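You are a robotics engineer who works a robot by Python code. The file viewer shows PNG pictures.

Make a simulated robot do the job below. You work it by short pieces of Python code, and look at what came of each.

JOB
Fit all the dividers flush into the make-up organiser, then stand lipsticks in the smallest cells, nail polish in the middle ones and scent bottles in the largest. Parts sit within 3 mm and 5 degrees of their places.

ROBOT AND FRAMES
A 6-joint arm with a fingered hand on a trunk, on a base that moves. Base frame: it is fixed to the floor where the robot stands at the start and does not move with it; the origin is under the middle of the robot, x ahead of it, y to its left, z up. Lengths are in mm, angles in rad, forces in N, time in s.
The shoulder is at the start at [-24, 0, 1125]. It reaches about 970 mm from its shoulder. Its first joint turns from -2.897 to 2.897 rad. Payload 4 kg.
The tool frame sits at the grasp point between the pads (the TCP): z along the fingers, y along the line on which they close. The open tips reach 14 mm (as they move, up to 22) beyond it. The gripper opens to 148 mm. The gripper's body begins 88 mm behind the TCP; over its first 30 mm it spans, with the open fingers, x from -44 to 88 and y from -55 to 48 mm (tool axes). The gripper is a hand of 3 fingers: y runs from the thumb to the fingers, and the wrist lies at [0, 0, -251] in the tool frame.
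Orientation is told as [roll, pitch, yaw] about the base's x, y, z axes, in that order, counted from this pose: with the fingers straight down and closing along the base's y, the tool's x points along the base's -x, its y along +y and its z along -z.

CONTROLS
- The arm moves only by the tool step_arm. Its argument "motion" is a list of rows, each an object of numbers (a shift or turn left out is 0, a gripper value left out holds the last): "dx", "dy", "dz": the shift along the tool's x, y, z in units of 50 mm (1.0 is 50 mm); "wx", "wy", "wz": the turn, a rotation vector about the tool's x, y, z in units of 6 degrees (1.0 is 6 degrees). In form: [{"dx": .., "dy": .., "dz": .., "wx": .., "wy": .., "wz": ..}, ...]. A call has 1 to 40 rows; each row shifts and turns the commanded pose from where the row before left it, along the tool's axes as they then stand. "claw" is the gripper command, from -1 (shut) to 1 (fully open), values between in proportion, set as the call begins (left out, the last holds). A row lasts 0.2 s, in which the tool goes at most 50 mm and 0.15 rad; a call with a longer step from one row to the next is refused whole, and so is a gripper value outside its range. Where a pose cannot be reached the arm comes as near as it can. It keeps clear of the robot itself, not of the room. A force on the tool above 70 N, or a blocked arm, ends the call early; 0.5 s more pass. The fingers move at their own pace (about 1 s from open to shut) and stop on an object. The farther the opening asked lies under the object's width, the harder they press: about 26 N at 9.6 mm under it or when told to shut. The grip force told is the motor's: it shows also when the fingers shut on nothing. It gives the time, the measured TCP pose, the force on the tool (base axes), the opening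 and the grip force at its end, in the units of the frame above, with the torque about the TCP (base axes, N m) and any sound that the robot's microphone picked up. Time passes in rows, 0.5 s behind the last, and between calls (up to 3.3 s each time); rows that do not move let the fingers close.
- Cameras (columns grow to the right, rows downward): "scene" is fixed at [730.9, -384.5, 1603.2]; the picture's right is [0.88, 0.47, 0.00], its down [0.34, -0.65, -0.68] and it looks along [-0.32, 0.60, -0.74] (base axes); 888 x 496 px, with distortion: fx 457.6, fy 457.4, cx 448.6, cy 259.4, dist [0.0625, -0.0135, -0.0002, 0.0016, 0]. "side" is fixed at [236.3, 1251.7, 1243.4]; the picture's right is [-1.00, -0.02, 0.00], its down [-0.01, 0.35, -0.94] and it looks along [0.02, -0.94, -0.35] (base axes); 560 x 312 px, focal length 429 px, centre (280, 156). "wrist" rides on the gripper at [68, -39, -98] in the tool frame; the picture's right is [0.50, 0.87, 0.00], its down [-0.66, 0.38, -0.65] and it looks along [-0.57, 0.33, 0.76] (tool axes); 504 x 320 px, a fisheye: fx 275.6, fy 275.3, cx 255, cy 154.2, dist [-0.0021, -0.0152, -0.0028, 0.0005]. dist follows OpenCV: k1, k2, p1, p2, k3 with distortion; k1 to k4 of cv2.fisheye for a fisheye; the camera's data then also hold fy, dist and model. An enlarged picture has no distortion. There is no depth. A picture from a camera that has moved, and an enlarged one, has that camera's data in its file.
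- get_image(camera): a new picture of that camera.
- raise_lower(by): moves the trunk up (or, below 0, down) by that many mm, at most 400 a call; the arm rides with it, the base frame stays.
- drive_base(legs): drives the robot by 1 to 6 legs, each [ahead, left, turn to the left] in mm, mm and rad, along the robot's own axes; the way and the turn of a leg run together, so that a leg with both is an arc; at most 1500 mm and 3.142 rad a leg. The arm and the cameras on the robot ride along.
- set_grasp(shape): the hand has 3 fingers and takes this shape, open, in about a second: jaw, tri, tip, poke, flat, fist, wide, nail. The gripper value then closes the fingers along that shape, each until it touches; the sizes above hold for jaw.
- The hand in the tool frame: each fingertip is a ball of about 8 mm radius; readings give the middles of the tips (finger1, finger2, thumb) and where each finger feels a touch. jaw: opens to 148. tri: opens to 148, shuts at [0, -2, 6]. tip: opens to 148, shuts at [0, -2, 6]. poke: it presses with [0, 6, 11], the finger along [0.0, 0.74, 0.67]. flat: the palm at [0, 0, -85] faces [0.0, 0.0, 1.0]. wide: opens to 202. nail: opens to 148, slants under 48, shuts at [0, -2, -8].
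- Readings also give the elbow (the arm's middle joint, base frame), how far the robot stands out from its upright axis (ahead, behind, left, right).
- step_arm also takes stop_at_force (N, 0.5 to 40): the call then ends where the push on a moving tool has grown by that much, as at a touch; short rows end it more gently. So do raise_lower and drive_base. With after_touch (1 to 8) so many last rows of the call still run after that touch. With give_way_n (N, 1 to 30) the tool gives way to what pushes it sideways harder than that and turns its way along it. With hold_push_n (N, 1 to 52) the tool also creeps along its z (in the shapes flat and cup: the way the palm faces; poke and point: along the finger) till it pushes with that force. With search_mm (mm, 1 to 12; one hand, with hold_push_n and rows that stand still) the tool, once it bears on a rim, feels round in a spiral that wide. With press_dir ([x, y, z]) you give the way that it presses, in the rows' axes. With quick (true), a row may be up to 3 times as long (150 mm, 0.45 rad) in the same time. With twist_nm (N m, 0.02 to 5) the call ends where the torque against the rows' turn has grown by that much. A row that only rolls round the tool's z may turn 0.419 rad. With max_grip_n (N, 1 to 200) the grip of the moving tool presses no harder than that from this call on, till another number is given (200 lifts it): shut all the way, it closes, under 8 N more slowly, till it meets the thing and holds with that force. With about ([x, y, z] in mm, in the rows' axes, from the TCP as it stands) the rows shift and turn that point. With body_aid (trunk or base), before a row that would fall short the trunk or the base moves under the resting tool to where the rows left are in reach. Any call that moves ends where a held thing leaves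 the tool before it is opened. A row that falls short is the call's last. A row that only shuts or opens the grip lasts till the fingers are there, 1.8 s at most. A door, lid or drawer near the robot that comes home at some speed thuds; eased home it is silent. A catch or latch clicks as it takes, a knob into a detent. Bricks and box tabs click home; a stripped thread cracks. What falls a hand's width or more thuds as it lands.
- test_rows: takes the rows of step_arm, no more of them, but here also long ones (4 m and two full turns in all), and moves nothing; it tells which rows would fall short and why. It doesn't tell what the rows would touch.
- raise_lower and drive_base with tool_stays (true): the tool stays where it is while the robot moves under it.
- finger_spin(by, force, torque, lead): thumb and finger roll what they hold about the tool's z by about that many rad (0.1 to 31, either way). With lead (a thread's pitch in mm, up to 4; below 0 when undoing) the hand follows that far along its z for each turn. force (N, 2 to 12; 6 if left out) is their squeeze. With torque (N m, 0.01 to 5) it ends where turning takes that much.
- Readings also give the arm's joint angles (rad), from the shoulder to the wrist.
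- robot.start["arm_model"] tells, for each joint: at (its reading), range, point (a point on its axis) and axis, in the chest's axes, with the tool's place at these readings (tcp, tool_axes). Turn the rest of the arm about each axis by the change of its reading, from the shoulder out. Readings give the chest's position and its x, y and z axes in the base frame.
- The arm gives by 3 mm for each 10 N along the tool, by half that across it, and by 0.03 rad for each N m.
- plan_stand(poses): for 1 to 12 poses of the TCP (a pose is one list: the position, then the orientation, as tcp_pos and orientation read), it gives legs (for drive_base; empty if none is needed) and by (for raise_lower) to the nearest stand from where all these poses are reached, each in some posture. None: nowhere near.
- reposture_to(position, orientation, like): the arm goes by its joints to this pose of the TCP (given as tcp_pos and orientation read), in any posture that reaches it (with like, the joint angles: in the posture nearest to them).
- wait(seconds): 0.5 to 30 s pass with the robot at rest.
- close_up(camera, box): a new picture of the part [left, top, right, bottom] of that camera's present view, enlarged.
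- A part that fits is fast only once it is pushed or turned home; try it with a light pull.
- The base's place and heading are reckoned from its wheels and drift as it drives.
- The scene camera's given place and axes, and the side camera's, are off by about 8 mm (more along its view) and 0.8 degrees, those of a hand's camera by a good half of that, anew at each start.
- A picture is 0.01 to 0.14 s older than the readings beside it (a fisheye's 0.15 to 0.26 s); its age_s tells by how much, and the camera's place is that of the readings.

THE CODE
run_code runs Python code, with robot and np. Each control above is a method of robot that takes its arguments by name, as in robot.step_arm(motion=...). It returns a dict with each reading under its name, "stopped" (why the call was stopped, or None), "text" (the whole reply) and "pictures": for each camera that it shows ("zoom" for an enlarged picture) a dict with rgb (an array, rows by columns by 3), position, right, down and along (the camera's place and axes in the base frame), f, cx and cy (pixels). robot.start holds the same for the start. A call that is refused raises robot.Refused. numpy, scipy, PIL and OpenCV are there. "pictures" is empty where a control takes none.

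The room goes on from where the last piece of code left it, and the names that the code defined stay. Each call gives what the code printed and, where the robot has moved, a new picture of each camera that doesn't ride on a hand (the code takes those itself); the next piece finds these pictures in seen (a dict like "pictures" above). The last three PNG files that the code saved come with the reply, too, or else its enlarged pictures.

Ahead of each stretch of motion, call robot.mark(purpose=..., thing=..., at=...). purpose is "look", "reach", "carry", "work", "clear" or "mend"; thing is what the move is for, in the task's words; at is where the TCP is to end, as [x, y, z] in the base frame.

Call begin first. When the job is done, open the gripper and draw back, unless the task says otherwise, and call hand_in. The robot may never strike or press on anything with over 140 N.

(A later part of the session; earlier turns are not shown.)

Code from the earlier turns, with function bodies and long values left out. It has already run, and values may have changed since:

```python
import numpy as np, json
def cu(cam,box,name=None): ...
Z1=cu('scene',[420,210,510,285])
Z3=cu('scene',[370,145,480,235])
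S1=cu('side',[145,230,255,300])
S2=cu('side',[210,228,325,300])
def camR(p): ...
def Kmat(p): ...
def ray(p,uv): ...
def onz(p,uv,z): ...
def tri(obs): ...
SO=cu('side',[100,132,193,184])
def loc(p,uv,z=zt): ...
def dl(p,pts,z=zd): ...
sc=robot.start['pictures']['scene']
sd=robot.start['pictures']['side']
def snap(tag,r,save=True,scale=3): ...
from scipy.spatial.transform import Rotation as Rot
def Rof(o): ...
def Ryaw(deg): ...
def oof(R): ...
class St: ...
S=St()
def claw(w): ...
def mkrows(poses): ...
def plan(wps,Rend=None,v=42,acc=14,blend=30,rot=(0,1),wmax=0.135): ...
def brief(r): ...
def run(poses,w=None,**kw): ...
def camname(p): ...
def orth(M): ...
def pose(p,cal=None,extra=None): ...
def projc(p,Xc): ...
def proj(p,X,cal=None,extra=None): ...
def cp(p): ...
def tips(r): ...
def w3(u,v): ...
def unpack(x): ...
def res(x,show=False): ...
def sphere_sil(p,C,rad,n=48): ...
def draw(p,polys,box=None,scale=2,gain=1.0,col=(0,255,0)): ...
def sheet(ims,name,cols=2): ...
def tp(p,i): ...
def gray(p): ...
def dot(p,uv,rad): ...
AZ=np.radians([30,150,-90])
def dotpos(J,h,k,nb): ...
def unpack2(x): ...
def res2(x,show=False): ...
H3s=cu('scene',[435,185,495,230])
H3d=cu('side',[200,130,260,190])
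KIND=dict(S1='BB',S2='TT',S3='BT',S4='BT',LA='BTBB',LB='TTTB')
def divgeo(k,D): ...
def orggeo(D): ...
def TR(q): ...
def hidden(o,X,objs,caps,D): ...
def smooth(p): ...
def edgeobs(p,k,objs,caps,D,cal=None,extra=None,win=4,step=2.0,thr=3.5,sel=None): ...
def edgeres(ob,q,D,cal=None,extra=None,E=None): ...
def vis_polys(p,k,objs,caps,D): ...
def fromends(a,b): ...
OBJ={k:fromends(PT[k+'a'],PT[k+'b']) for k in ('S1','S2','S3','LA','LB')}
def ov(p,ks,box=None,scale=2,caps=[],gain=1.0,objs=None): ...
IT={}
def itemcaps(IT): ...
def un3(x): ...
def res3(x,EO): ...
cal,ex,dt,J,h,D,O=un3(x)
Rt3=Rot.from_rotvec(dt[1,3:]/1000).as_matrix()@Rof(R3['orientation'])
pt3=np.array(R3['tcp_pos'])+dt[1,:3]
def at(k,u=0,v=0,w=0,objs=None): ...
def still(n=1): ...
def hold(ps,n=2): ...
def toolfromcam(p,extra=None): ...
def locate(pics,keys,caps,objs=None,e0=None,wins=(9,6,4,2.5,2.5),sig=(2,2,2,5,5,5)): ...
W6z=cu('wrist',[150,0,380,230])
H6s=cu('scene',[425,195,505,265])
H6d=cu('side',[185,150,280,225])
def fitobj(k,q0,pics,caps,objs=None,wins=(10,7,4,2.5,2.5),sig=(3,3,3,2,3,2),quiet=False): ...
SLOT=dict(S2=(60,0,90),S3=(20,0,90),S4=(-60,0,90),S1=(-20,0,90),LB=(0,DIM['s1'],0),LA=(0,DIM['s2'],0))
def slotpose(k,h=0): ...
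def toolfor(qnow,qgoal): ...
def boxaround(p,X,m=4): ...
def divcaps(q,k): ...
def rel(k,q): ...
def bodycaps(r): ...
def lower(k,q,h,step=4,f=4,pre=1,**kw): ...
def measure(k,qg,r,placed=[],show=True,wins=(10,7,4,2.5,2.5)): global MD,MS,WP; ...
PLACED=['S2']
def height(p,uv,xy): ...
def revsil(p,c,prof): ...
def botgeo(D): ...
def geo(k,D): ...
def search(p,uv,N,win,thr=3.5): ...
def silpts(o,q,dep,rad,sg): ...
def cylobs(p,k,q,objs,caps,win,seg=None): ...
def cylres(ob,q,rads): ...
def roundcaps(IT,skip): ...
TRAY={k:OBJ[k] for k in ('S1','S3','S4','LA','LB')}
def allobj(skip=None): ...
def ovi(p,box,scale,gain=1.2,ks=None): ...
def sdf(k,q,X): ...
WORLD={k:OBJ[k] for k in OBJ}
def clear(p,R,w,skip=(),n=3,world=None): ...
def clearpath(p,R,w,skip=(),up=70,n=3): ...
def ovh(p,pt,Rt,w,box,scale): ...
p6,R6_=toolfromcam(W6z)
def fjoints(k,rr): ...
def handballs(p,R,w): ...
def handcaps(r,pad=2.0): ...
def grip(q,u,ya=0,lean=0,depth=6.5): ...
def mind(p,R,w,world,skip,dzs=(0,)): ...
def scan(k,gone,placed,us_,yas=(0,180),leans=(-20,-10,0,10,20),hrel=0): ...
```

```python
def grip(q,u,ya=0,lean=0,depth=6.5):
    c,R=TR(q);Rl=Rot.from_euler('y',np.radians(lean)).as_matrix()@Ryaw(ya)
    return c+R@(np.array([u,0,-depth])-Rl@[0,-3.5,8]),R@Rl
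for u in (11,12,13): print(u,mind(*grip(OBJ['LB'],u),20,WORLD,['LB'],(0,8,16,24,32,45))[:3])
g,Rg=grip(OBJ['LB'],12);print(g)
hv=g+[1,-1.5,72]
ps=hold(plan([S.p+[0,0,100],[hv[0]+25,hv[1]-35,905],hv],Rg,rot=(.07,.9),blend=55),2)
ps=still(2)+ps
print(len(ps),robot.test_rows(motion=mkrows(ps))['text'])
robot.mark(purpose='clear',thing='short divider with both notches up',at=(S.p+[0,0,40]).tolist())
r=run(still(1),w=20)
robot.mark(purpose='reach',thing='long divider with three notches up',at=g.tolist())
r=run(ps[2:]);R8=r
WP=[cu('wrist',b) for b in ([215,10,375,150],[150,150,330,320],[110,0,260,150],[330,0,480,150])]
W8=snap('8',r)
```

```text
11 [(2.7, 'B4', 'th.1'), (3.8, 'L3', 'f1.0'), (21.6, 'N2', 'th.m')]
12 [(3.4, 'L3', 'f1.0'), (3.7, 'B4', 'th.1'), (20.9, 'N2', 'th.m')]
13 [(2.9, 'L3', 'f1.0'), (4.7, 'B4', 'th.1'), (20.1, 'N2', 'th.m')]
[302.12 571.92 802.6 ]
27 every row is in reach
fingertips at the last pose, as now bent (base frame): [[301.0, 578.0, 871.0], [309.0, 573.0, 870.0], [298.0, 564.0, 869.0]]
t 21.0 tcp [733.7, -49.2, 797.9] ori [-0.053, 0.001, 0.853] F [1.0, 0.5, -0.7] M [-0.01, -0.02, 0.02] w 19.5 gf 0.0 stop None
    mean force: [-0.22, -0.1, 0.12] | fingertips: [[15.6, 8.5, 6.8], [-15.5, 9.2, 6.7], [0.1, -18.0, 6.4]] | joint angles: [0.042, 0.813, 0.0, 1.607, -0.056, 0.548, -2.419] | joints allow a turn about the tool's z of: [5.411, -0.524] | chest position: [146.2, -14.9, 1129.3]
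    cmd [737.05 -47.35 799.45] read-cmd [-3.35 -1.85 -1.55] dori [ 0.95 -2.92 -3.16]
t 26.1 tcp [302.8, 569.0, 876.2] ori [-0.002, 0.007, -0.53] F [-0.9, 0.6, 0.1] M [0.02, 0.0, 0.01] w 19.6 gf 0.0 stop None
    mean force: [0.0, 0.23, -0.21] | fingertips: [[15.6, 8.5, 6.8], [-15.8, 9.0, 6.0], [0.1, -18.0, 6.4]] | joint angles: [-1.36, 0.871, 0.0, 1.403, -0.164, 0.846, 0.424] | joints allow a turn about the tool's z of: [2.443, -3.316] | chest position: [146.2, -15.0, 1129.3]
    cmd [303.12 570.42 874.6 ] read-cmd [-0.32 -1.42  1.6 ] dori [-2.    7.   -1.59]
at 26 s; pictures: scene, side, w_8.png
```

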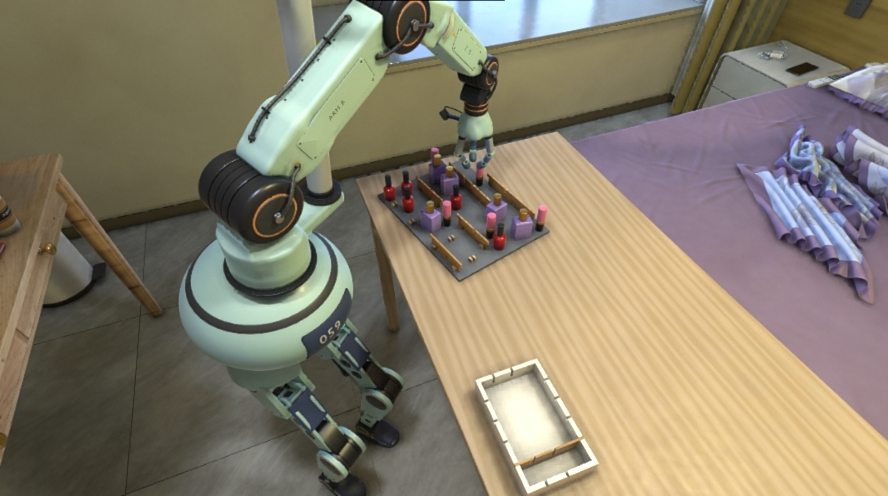

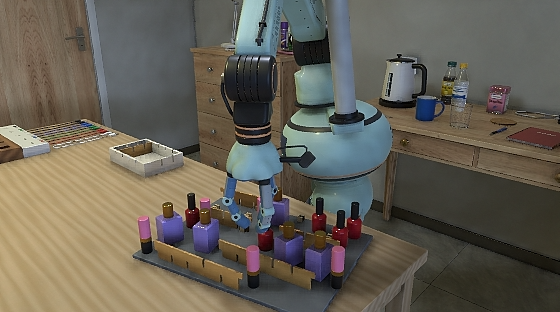

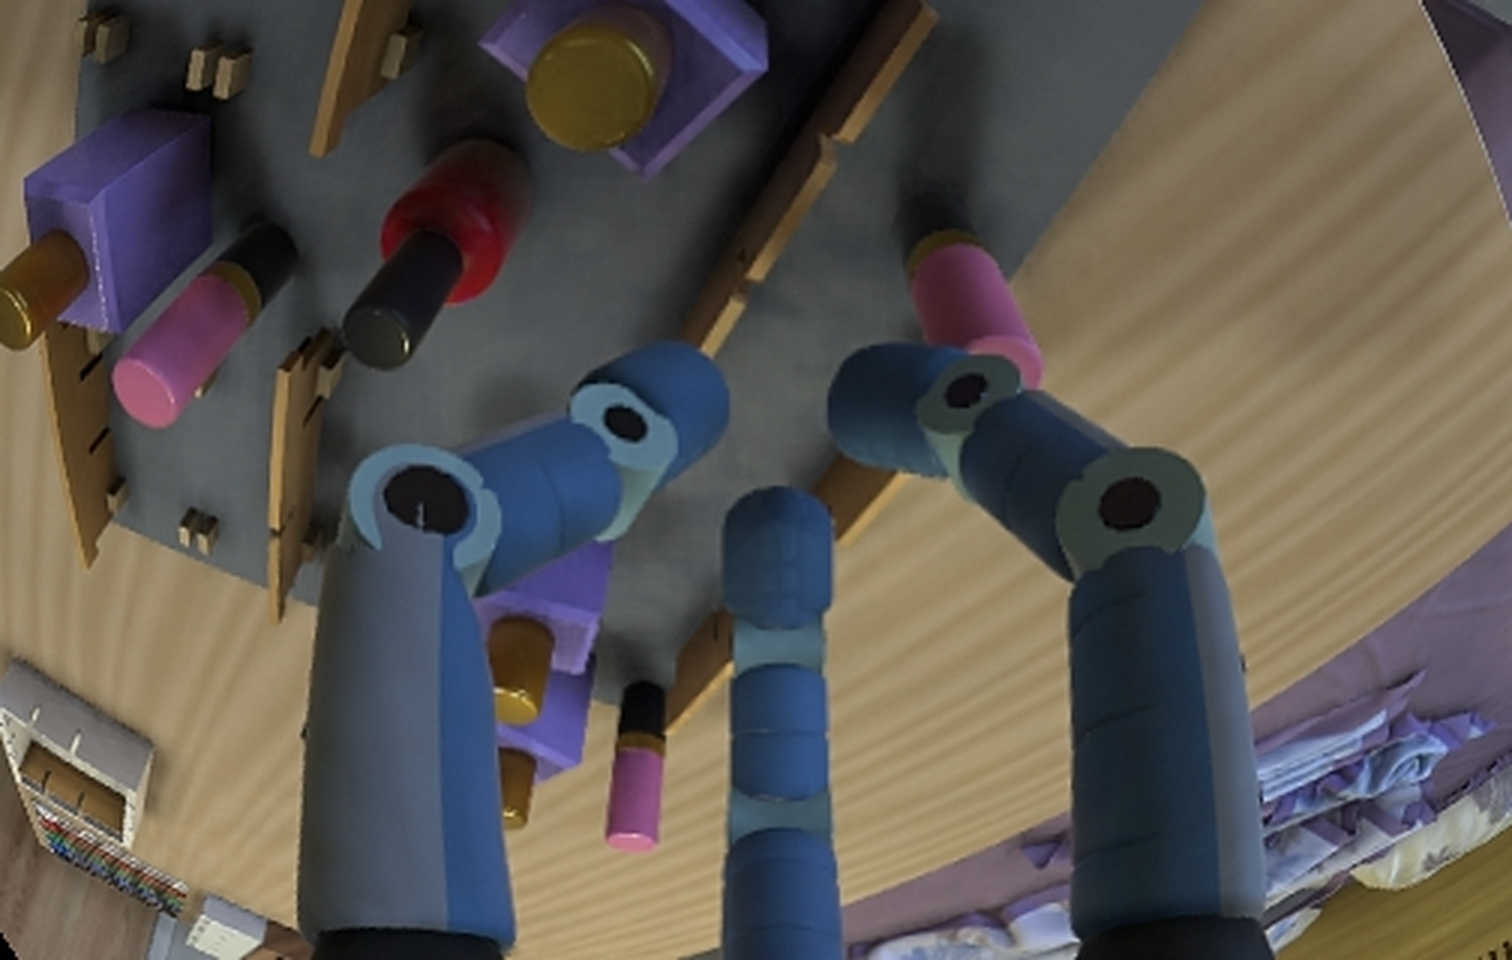

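```python
del TRAY['S2']
WP.append(cu('wrist',[0,20,150,200]))
hc=handcaps(R8)
pt,Rt=locate(WP,['LB','B4','B3','S1','S3','S4','LA'],hc+roundcaps(IT,None),objs=allobj())
def checkorg():
    global OP
    OP=[cu('scene',b) for b in ([465,352,565,432],[490,416,610,496])]+[cu('side',[100,132,193,184])]
    oo={j:OBJ[j] for j in PLACED};cps=handcaps(S.r)+bodycaps(S.r)
    q=fitobj('O',OBJ['O'],OP,[cps]*3,oo,wins=(4,2.5,2.5),sig=(2,2,.01,1,.001,.001));print('   moved by',q-OBJ['O']);OBJ['O']=q;WORLD['O']=q
    for j in PLACED:
        if j in SLOT:
            oo={i:OBJ[i] for i in PLACED+['O'] if i!=j};q=fitobj(j,slotpose(j),OP,[cps]*3,oo,wins=(4,2.5,2.5),quiet=True);print(j,end='');rel(j,q);OBJ[j]=q;WORLD[j]=q
checkorg()
sheet([ovi(WP[0],None,1.4,1.4,['B4','L3','N2']),ov(WP[0],['LB'],None,1.4,hc,1.4),ovi(WP[4],None,1.4,1.4,['B3','L4','N2']),ovi(WP[3],None,1.4,1.4,['L3'])],'ov.png')
```

```text
located: n 1239 med 0.28 in 0.87 e [ 0.69  0.14 -1.65 -4.16 -0.06 -0.61] tool [302.98 571.87 874.46] [ -0.46   0.2  -30.36] tool-cmd [-0.13  1.45 -0.14] [-0.46  0.2  -0.08]
fit O [699.91  -0.78 801.12 -41.32  -0.    -0.  ] [('scene', 624, 0.29), ('scene', 547, 0.13), ('side', 936, 0.11)] sd [0.01 0.01 0.01 0.01 0.   0.  ]
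   moved by [ 0.01  0.   -0.    0.   -0.   -0.  ]
S2   in slot frame: centre [-0.34 -0.37  0.02] angles [ 0.04 -0.34  0.1 ] lower corners [-58.19  -0.63 -35.88] [ 57.39  -0.55 -36.08]
at 26 s; pictures: ov.png
```

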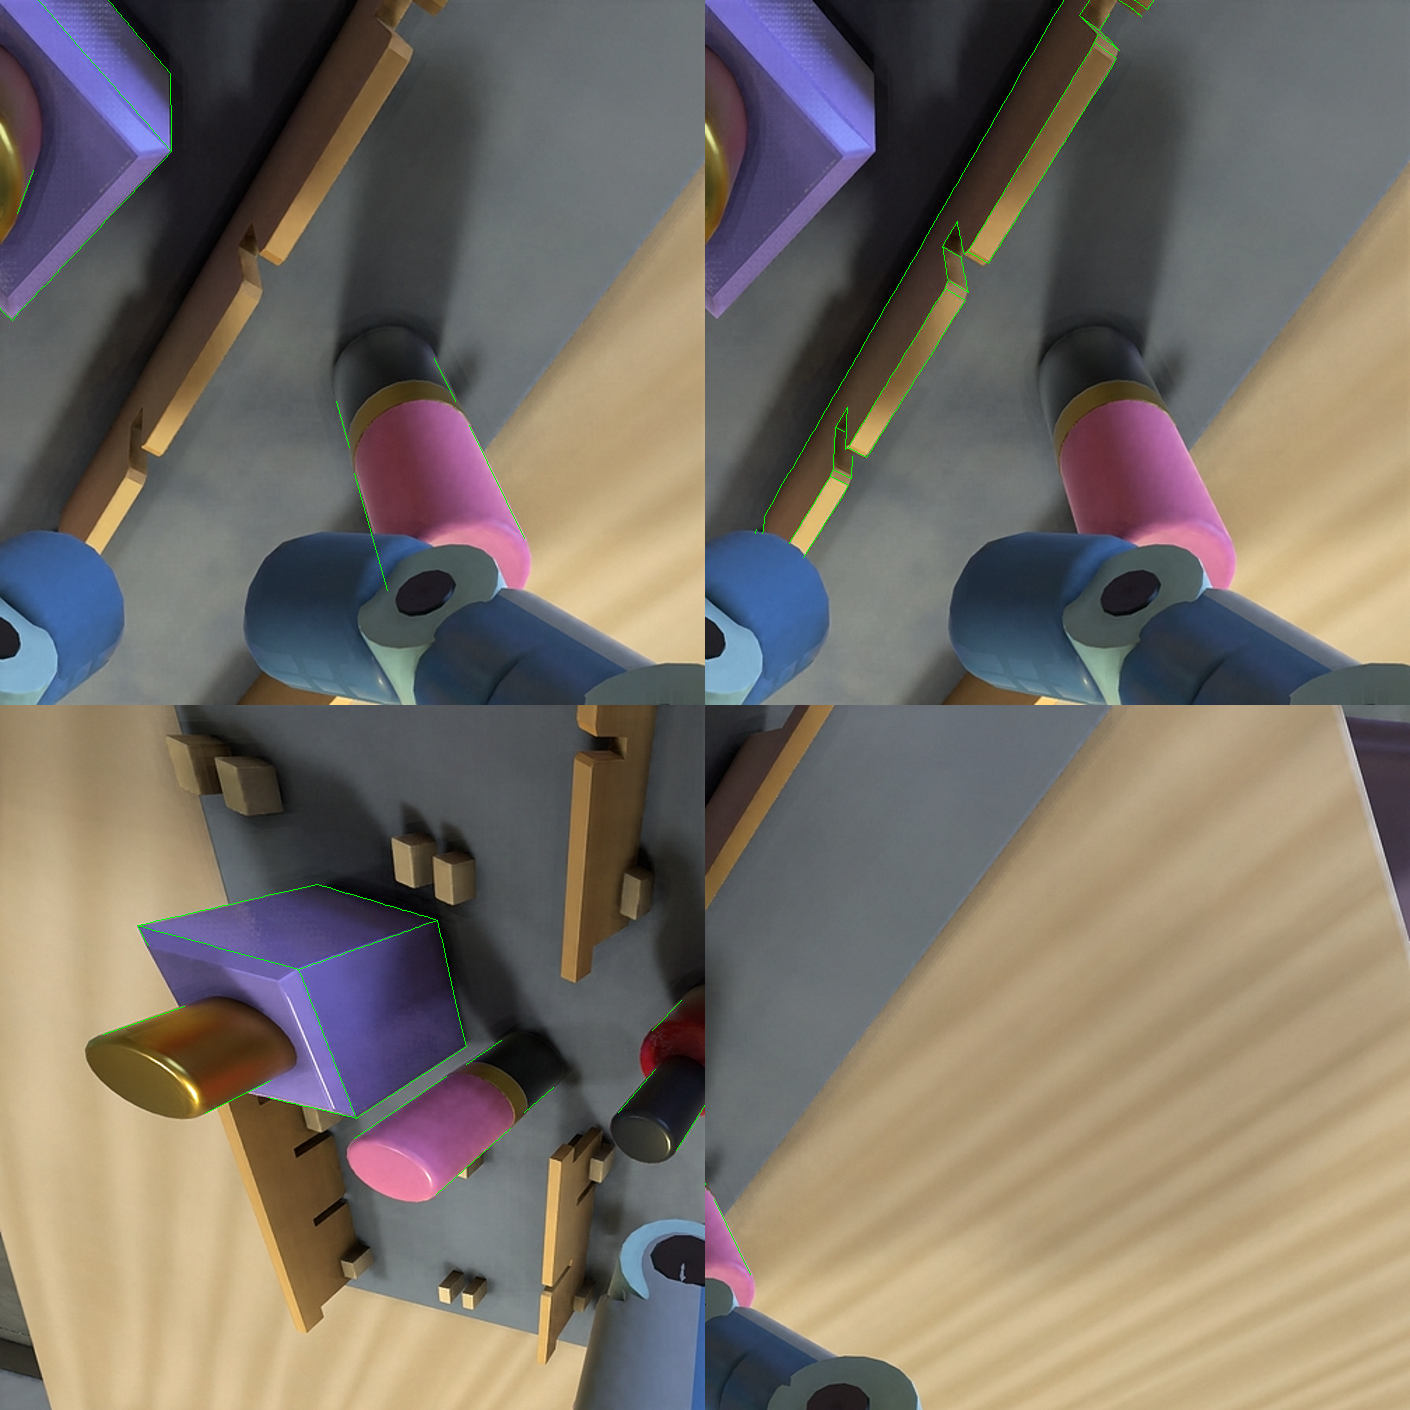

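```python
def cmdfor(pt,Rt,g,Rg,rotcorr=0.5):
    """command that takes the measured tool (pt,Rt) to (g,Rg)"""
    dR=Rot.from_matrix(S.R@Rt.T).as_rotvec()*rotcorr
    return S.p+(g-pt),Rot.from_rotvec(dR).as_matrix()@Rg
gc,Rc_=cmdfor(pt,Rt,g,Rg)
r=run(hold(plan([gc+[0,0,50],gc],Rc_,v=18,acc=6,rot=(0,.4),blend=10),2));R9=r
WP=[cu('wrist',b) for b in ([215,10,375,150],[110,0,260,150],[0,20,150,200])];hc=handcaps(r)
pt,Rt=locate(WP,['LB','B4','B3','S1','S3','S4'],hc+roundcaps(IT,None),objs=allobj())
c,R=TR(OBJ['LB']);print('tool-goal in divider frame',(pt-g)@R,mind(pt,Rt,20,WORLD,[])[:4])
a=cu('scene',[420,140,510,215]);b=cu('side',[215,210,325,295])
```

```text
t 27.8 tcp [301.9, 572.2, 804.3] ori [0.006, 0.002, -0.53] F [-0.1, 0.9, -0.5] M [-0.03, -0.02, -0.01] w 19.6 gf 0.1 stop None
    mean force: [0.26, 0.3, -0.3] | fingertips: [[15.6, 8.5, 6.8], [-15.8, 9.0, 6.0], [0.1, -18.0, 6.4]] | joint angles: [-1.347, 0.997, 0.0, 1.384, -0.192, 0.733, 0.445] | joints allow a turn about the tool's z of: [2.443, -3.316] | chest position: [146.1, -15.0, 1129.3]
    cmd [302.25 570.47 802.75] read-cmd [-0.35  1.73  1.55] dori [ 1.98  3.79 -2.28]
located: n 557 med 0.4 in 0.76 e [ 0.06  1.12 -1.31 -1.44 -0.62 -1.98] tool [302.42 573.2  803.68] [ -0.02   0.08 -30.34] tool-cmd [0.17 2.73 0.93] [-0.25  0.18 -0.11]
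tool-goal in divider frame [-0.38  1.26  1.07] [(2.4, 'L3', 'f1.0'), (3.0, 'LB', 'f2.0'), (3.7, 'B4', 'th.1'), (22.0, 'N2', 'th.m')]
at 28 s; pictures: scene, side, 101_zoom.png, 102_zoom.png, 103_zoom.png
```

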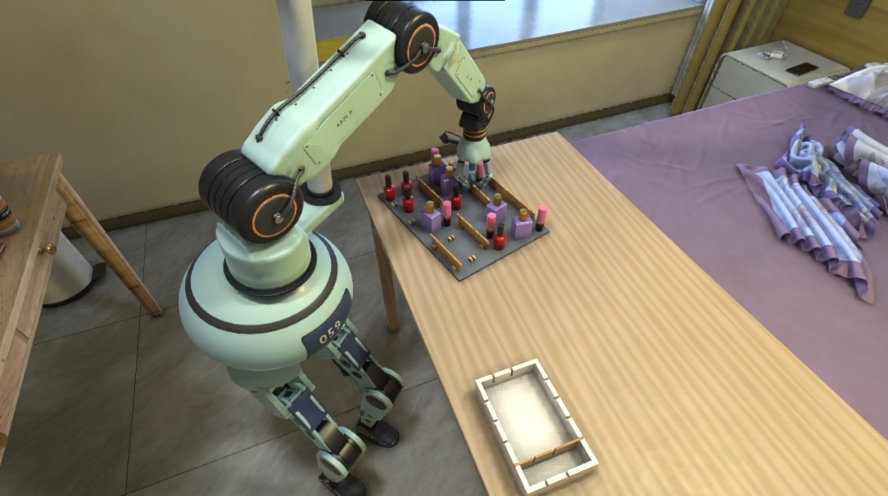

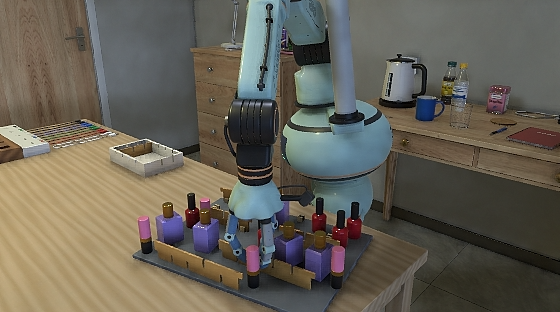

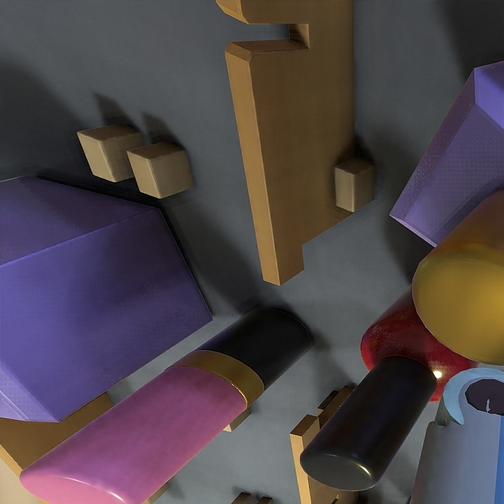

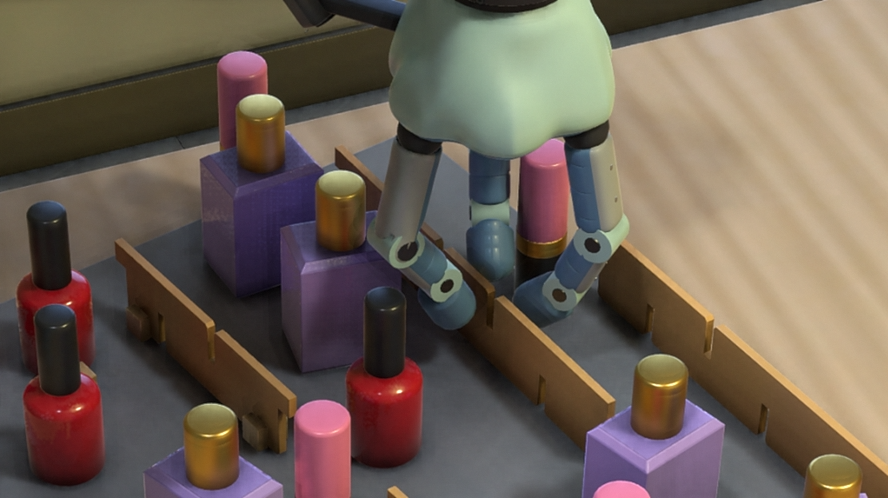

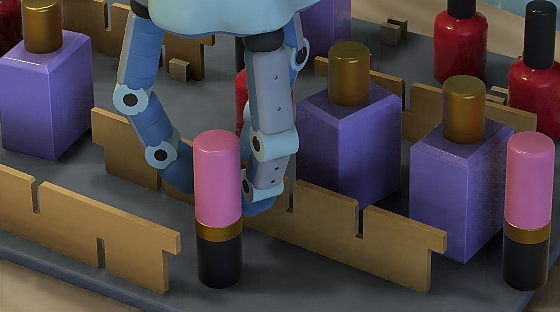

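```python
r=run([(S.p+(g-pt)*[1,1,1.3],S.R)])
r=run(still(1),w=0,max_grip_n=15)
r=run(still(2))
if r['width']>2:
    robot.mark(purpose='carry',thing='long divider with three notches up',at=[690,-35,845])
    r=run(hold(plan([S.p+[0,0,92]],v=22,acc=5),2));R10=r
WP=[cu('wrist',b) for b in ([215,0,385,150],[150,150,330,320],[110,0,260,150],[0,20,150,200])];hc=handcaps(r)
qg=OBJ['LB']+[0,0,93,0,0,0];c,R=TR(qg);X=np.array([c+R@[u,0,w] for u in (-105,105) for w in (0,-40)])
MS=cu('scene',boxaround(sc,X,6));MD=cu('side',boxaround(sd,X,6))
```

```text
t 28.3 tcp [302.0, 572.2, 803.3] ori [0.007, 0.003, -0.53] F [-0.3, -0.2, -0.2] M [-0.04, -0.01, -0.03] w 19.6 gf 0.1 stop None
    fingertips: [[15.6, 8.5, 6.8], [-15.8, 9.0, 6.0], [0.1, -18.0, 6.4]] | joint angles: [-1.349, 0.998, 0.0, 1.388, -0.194, 0.73, 0.447] | joints allow a turn about the tool's z of: [2.443, -3.316] | chest position: [146.1, -14.9, 1129.3]
    cmd [301.95 569.19 801.35] read-cmd [0.05 3.01 1.95] dori [ 2.98  4.79 -2.28]
t 29.4 tcp [302.0, 572.1, 803.2] ori [0.007, 0.003, -0.53] F [0.3, 0.6, -0.1] M [-0.02, 0.01, 0.01] w 2.7 gf 14.7 stop None
    mean force: [0.01, 0.13, 0.48] | fingertips: [[8.2, 5.8, 4.9], [-6.4, 4.2, 7.1], [0.0, -12.4, 7.3]] | touch: [[6.1, 1.4, 6.6], [-3.7, -1.3, 7.8], [0.0, -4.8, 7.4]] | joint angles: [-1.349, 0.998, 0.0, 1.388, -0.194, 0.73, 0.447] | joints allow a turn about the tool's z of: [2.443, -3.316] | chest position: [146.2, -14.9, 1129.3]
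    cmd [301.95 569.19 801.35] read-cmd [0.05 2.91 1.85] dori [ 2.98  4.79 -2.28]
t 30.0 tcp [301.9, 572.1, 803.0] ori [0.007, 0.003, -0.53] F [0.0, 0.4, 0.9] M [0.0, -0.02, -0.01] w 1.7 gf 14.9 stop None
    mean force: [0.04, -0.42, 0.2] | fingertips: [[5.6, 5.1, 4.2], [-4.6, 4.7, 4.9], [-0.1, -9.1, 5.7]] | touch: [-, [-3.3, 2.0, 5.2], [-0.1, -4.1, 6.0]] | joint angles: [-1.349, 0.998, 0.0, 1.388, -0.194, 0.73, 0.447] | joints allow a turn about the tool's z of: [2.443, -3.316] | chest position: [146.1, -14.9, 1129.3]
    cmd [301.95 569.19 801.35] read-cmd [-0.05  2.91  1.65] dori [ 2.98  4.79 -2.28]
at 30 s; pictures: scene, side, 111_zoom.png, 112_zoom.png, 113_zoom.png
```

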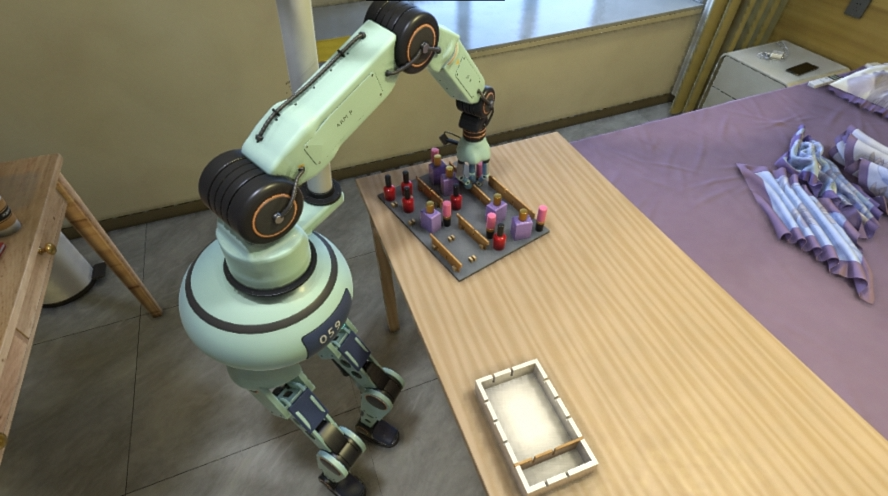

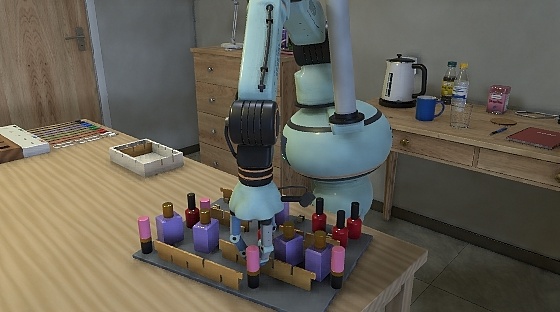

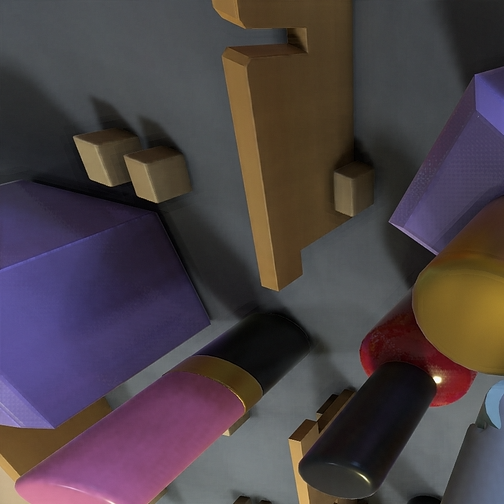

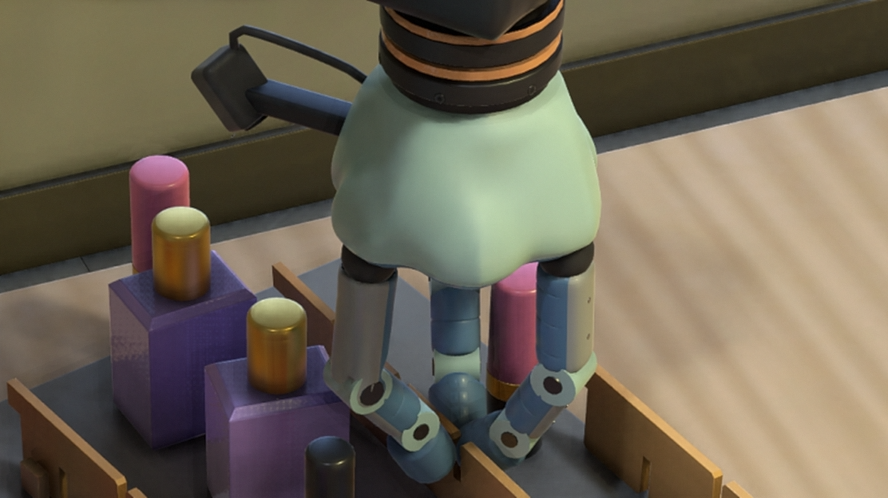

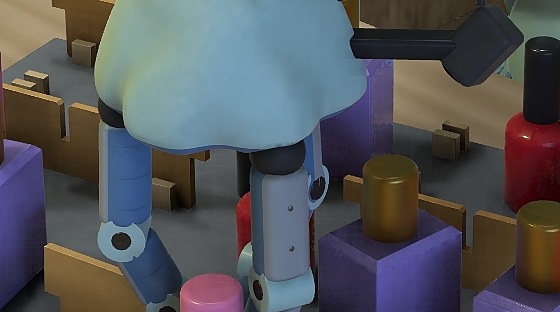

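```python
pt,Rt=locate([WP[0],WP[2],WP[3]],['B4','B3','S1','S3','S4'],hc+roundcaps(IT,None)+divcaps(OBJ['LB'],'LB'),objs={k:v for k,v in allobj().items() if k!='LB'})
WP[1]['extra']=WP[0]['extra']
MS=cu('scene',[420,150,510,215]);MD=cu('side',[210,228,325,300])
q=fitobj('LB',OBJ['LB'],WP[:2]+[MS,MD],[hc+roundcaps(IT,None)]*2+[hc+bodycaps(r)+roundcaps(IT,None)]*2,allobj('LB'),wins=(14,10,7,4,2.5,2.5));print(q-OBJ['LB'])
o2=dict(allobj(),LB=q)
sheet([ov(WP[0],['LB'],None,1.5,hc,1.6,o2),ov(WP[1],['LB'],None,1.5,hc,1.6,o2),ov(MS,['LB'],(200,0,750,498),1.4,hc,1.2,o2),ov(MD,['LB'],None,1.4,hc,1.3,o2)],'ov.png')
```

```text
located: n 371 med 0.21 in 0.89 e [-0.64  0.45  0.34  1.52 -1.77 -0.73] tool [301.71 572.81 802.47] [  0.25   0.04 -30.34] tool-cmd [-0.24  3.63  1.12] [ 0.02  0.14 -0.1 ]
fit LB [289.25 576.76 802.14 -30.68   3.44  -0.02] [('wrist', 137, 0.44), ('wrist', 64, 1.35), ('scene', 175, 0.5), ('side', 284, 0.14)] sd [0.02 0.02 0.02 0.02 0.05 0.02]
[-0.74  1.82  1.03 -0.41  3.44 -0.02]
at 30 s; pictures: ov.png
```

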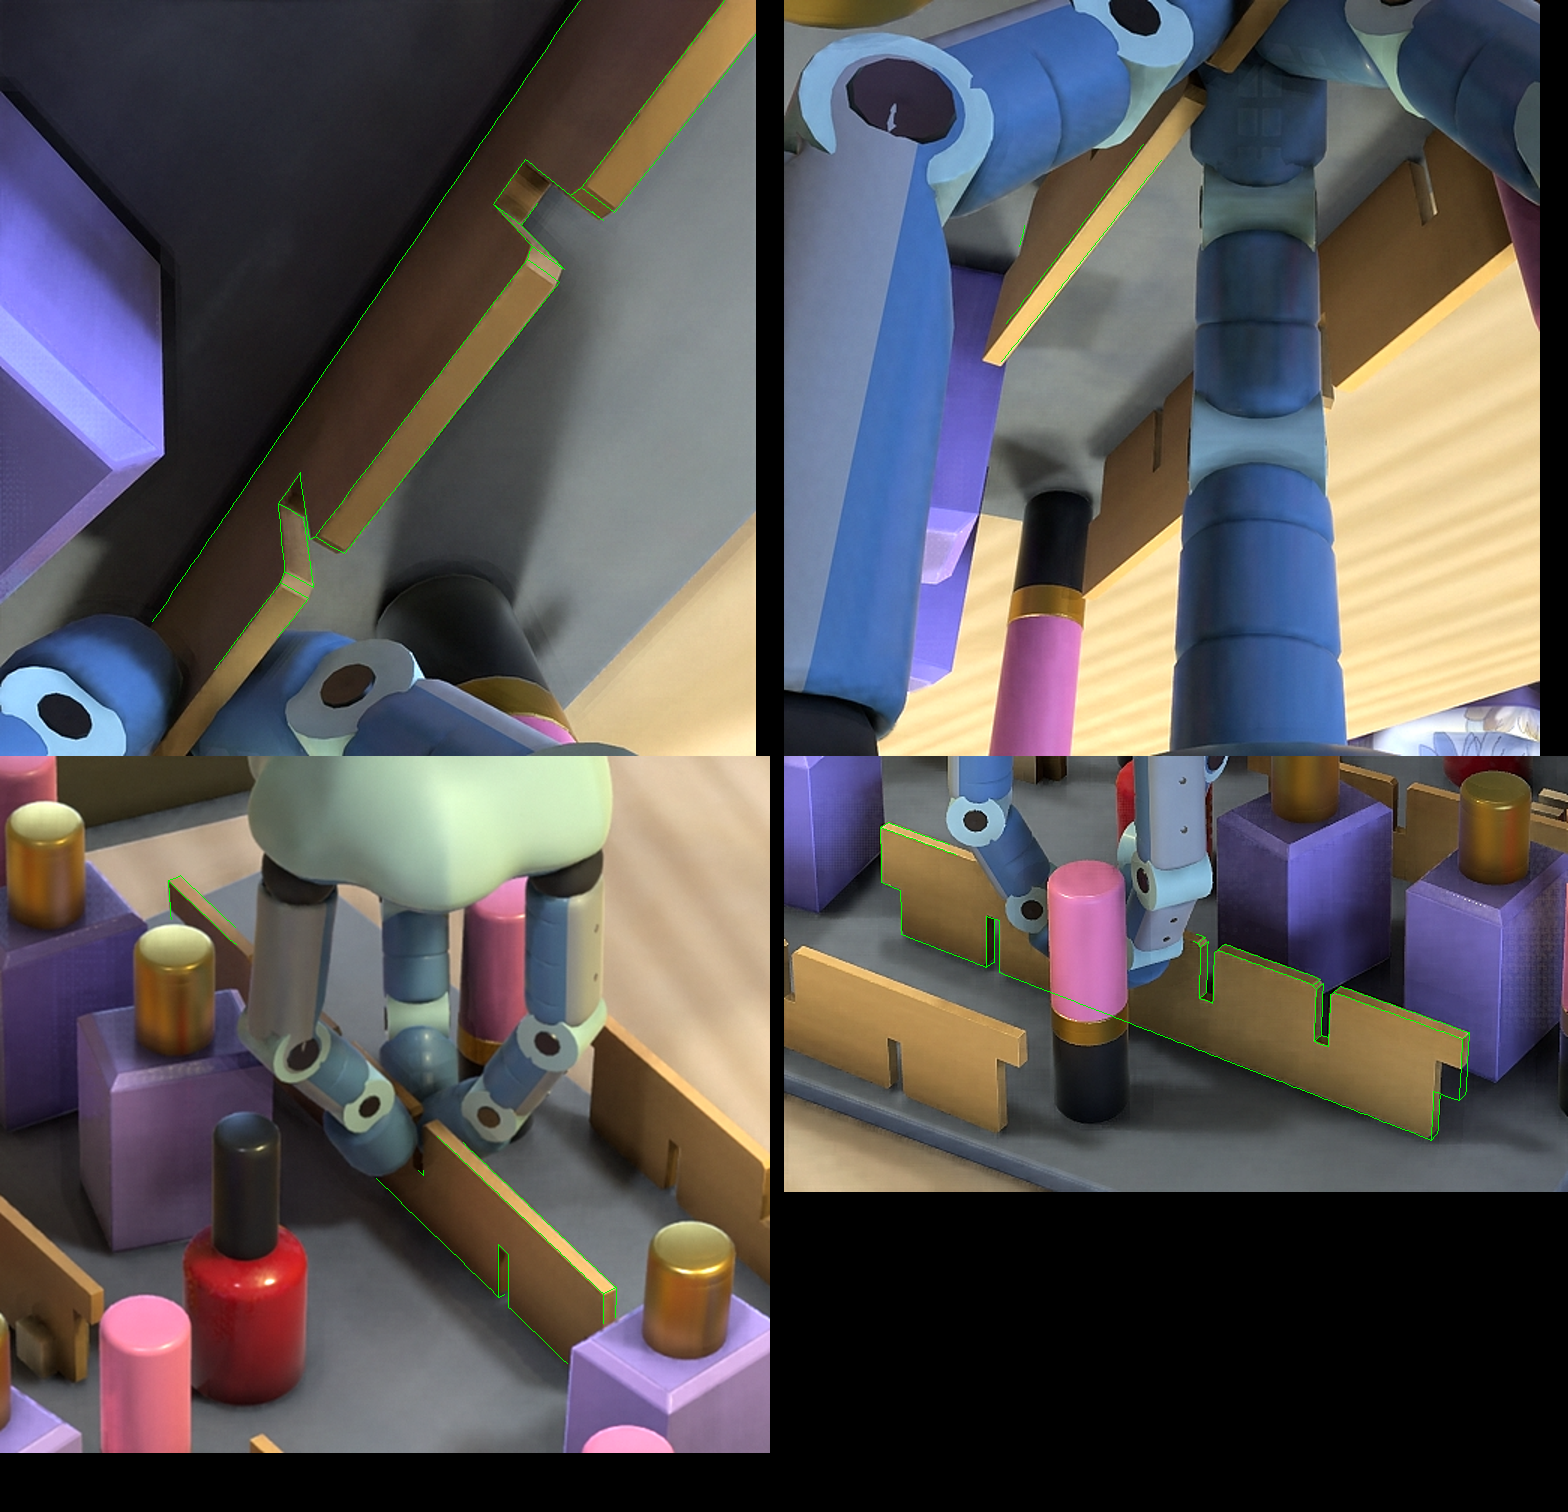

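```python
a=cu('side',[105,138,150,170]);b=cu('side',[140,145,190,180])
def big(p,box,s,g=1.0): return draw(p,[],box,s,g)
sheet([big(a,(0,0,560,312),1.4),big(b,(0,0,560,312),1.4),big(S1,(50,20,500,290),1.7,1.2),big(S2,(50,30,510,290),1.7,1.2),big(OP[0],(180,20,680,280),1.55),big(OP[1],(280,240,780,498),1.55)],'ov.png')
```

```text
at 30 s; pictures: ov.png
```

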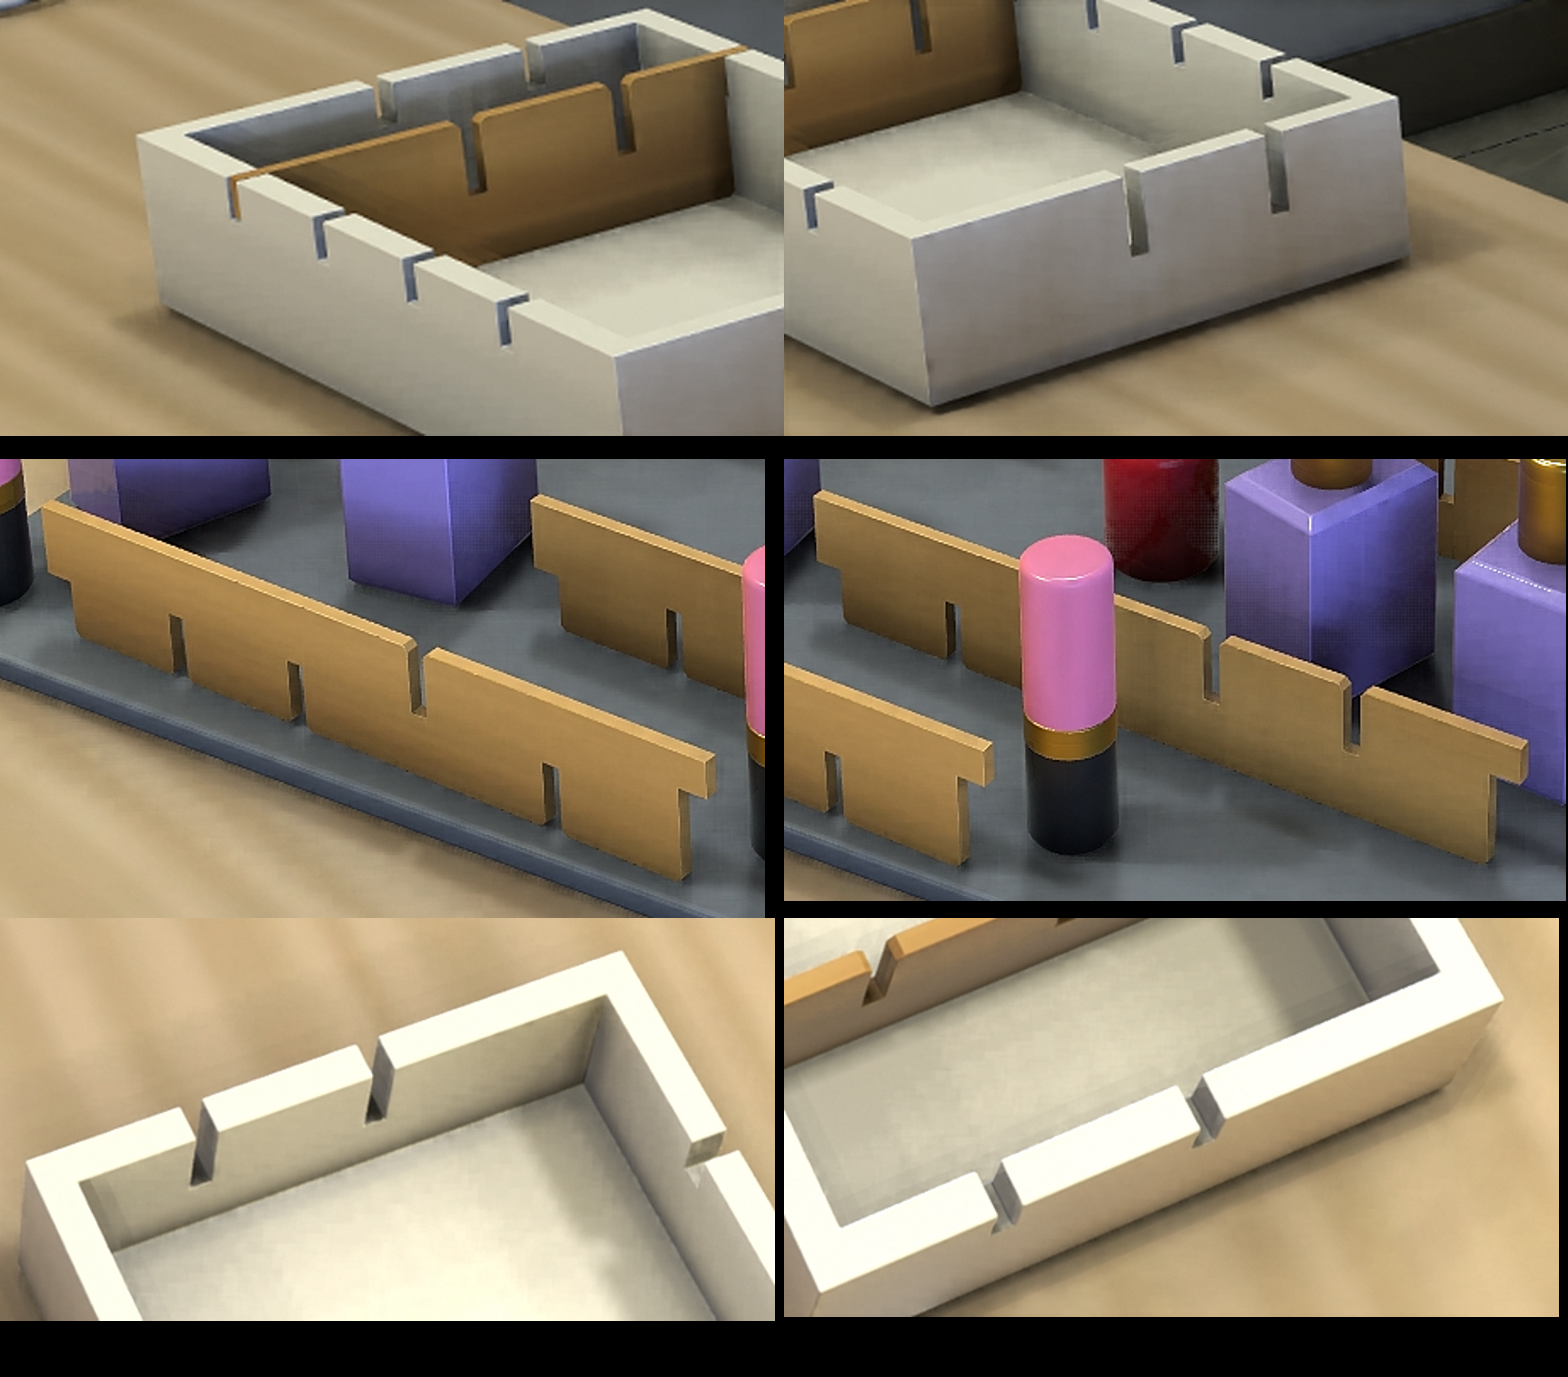

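```python
def divgeo(k,D):
    L=k[0]=='L';a,b=(D['al'],D['bl']) if L else (D['as_'],D['bs']);e0=D['es'];e=D['el'] if L else D['es']
    ns=np.array([-1.5,-.5,.5,1.5])*D['pitch'] if L else [D['s1'],D['s2']];H=D['H'];h=D['nw']/2;nd=D['nd'];t=D['t']/2;c=1.4
    top=[(-a,0)];bot=[(-b,-H)];bx=[[(-a,-t,-e0),(-b,t,0)],[(b,-t,-e),(a,t,0)]];u0=-b
    for u,s_ in zip(ns,KIND[k]):
        bx.append([(u0,-t,-H),(u-h,t,0)]);u0=u+h
        if s_=='T': top+=[(u-h-c,0),(u-h,-c),(u-h,-nd),(u+h,-nd),(u+h,-c),(u+h+c,0)];bx.append([(u-h,-t,-H),(u+h,t,-nd)])
        else: bot+=[(u-h,-H),(u-h,-H+nd),(u+h,-H+nd),(u+h,-H)];bx.append([(u-h,-t,-H+nd),(u+h,t,0)])
    bx.append([(u0,-t,-H),(b,t,0)])
    ol=np.array(top+[(a,0),(a,-e),(b,-e),(b,-H)]+bot[::-1]+[(-b,-e0),(-a,-e0)]);n=len(ol)
    f=np.c_[ol[:,0],np.full(n,t),ol[:,1]];g=f*[1,-1,1]
    return np.concatenate([np.stack([f,np.roll(f,-1,0)],1),np.stack([g,np.roll(g,-1,0)],1),np.stack([f,g],1)]),np.array(bx,float)
def orggeo(D):
    L,W_,w,H,h=D['OL'],D['OW'],D['wall'],D['OH'],D['sw']/2;E=[];B=[]
    for ax,(A,Bw,sl) in enumerate([(L,W_,np.array([-1.5,-.5,.5,1.5])*D['pitch']),(W_,L,[D['s1'],D['s2']])]):
        def P(a,b,z): return (a,b,z) if ax==0 else (b,a,z)
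        for sg in (-1,1):
            dep=(D['el'] if (ax==1 and sg<0) else D['es'])+.4
            for y,A_ in ((sg*Bw,A),(sg*(Bw-w),A-w)):
                xs=[-A_]+[q for u in sl for q in (u-h,u+h)]+[A_]
                for i in range(0,len(xs),2): E.append([P(xs[i],y,0),P(xs[i+1],y,0)])
                for u in sl: E+=[[P(u-h,y,0),P(u-h,y,-dep)],[P(u+h,y,0),P(u+h,y,-dep)],[P(u-h,y,-dep),P(u+h,y,-dep)]]
                zz=-H if A_==A else -D['fl'];E.append([P(-A_,y,zz),P(A_,y,zz)])
                if ax==0: E+=[[P(q*A_,y,0),P(q*A_,y,zz)] for q in (-1,1)]
            for u in sl:
                for q in (u-h,u+h): E.append([P(q,sg*Bw,0),P(q,sg*(Bw-w),0)])
            xs=[-A]+[q for u in sl for q in (u-h,u+h)]+[A];y0,y1=sorted([sg*Bw,sg*(Bw-w)])
            for i in range(len(xs)-1): B.append([P(xs[i],y0,-H),P(xs[i+1],y1,0 if i%2==0 else -dep)])
    B.append([(-L,-W_,-H),(L,W_,-D['fl'])])
    return np.array(E,float),np.array(B,float)
print('heights of divider in hand',q)
goal=OBJ['LB'].copy();goal[2]-=0.3;goal[3]=q[3];goal[4]=1.0
pg,Rg=toolfor(q,goal);M=Rg@S.R.T;c0,_=TR(q);pa=goal[:3]+M@(pt-c0);Ra=M@Rt
print(pg-S.p,np.degrees(oof(Rg)),mind(pa,Ra,18,WORLD,['LB'],(0,8,16,24,32,45))[:3])
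sheet([ov(Z1,['S1','S2','S3'],(190,0,640,440),1.7,objs=dict(TRAY,S2=O['S2'])),ov(Z3,['S4'],(360,150,580,370),3.4,objs=TRAY),ov(S1,['LA'],(50,20,500,290),1.7,objs=TRAY),ov(SO,['O'],(40,30,520,290),1.6,objs={'O':OBJ['O']})],'ov.png')
```

```text
heights of divider in hand [289.25 576.76 802.14 -30.68   3.44  -0.02]
[ 0.72 -1.84 -1.34] [ -2.21  -0.07 -30.23] [(3.1, 'L3', 'f1.m'), (4.6, 'B4', 'th.1'), (21.4, 'N2', 'th.m')]
at 30 s; pictures: ov.png
```

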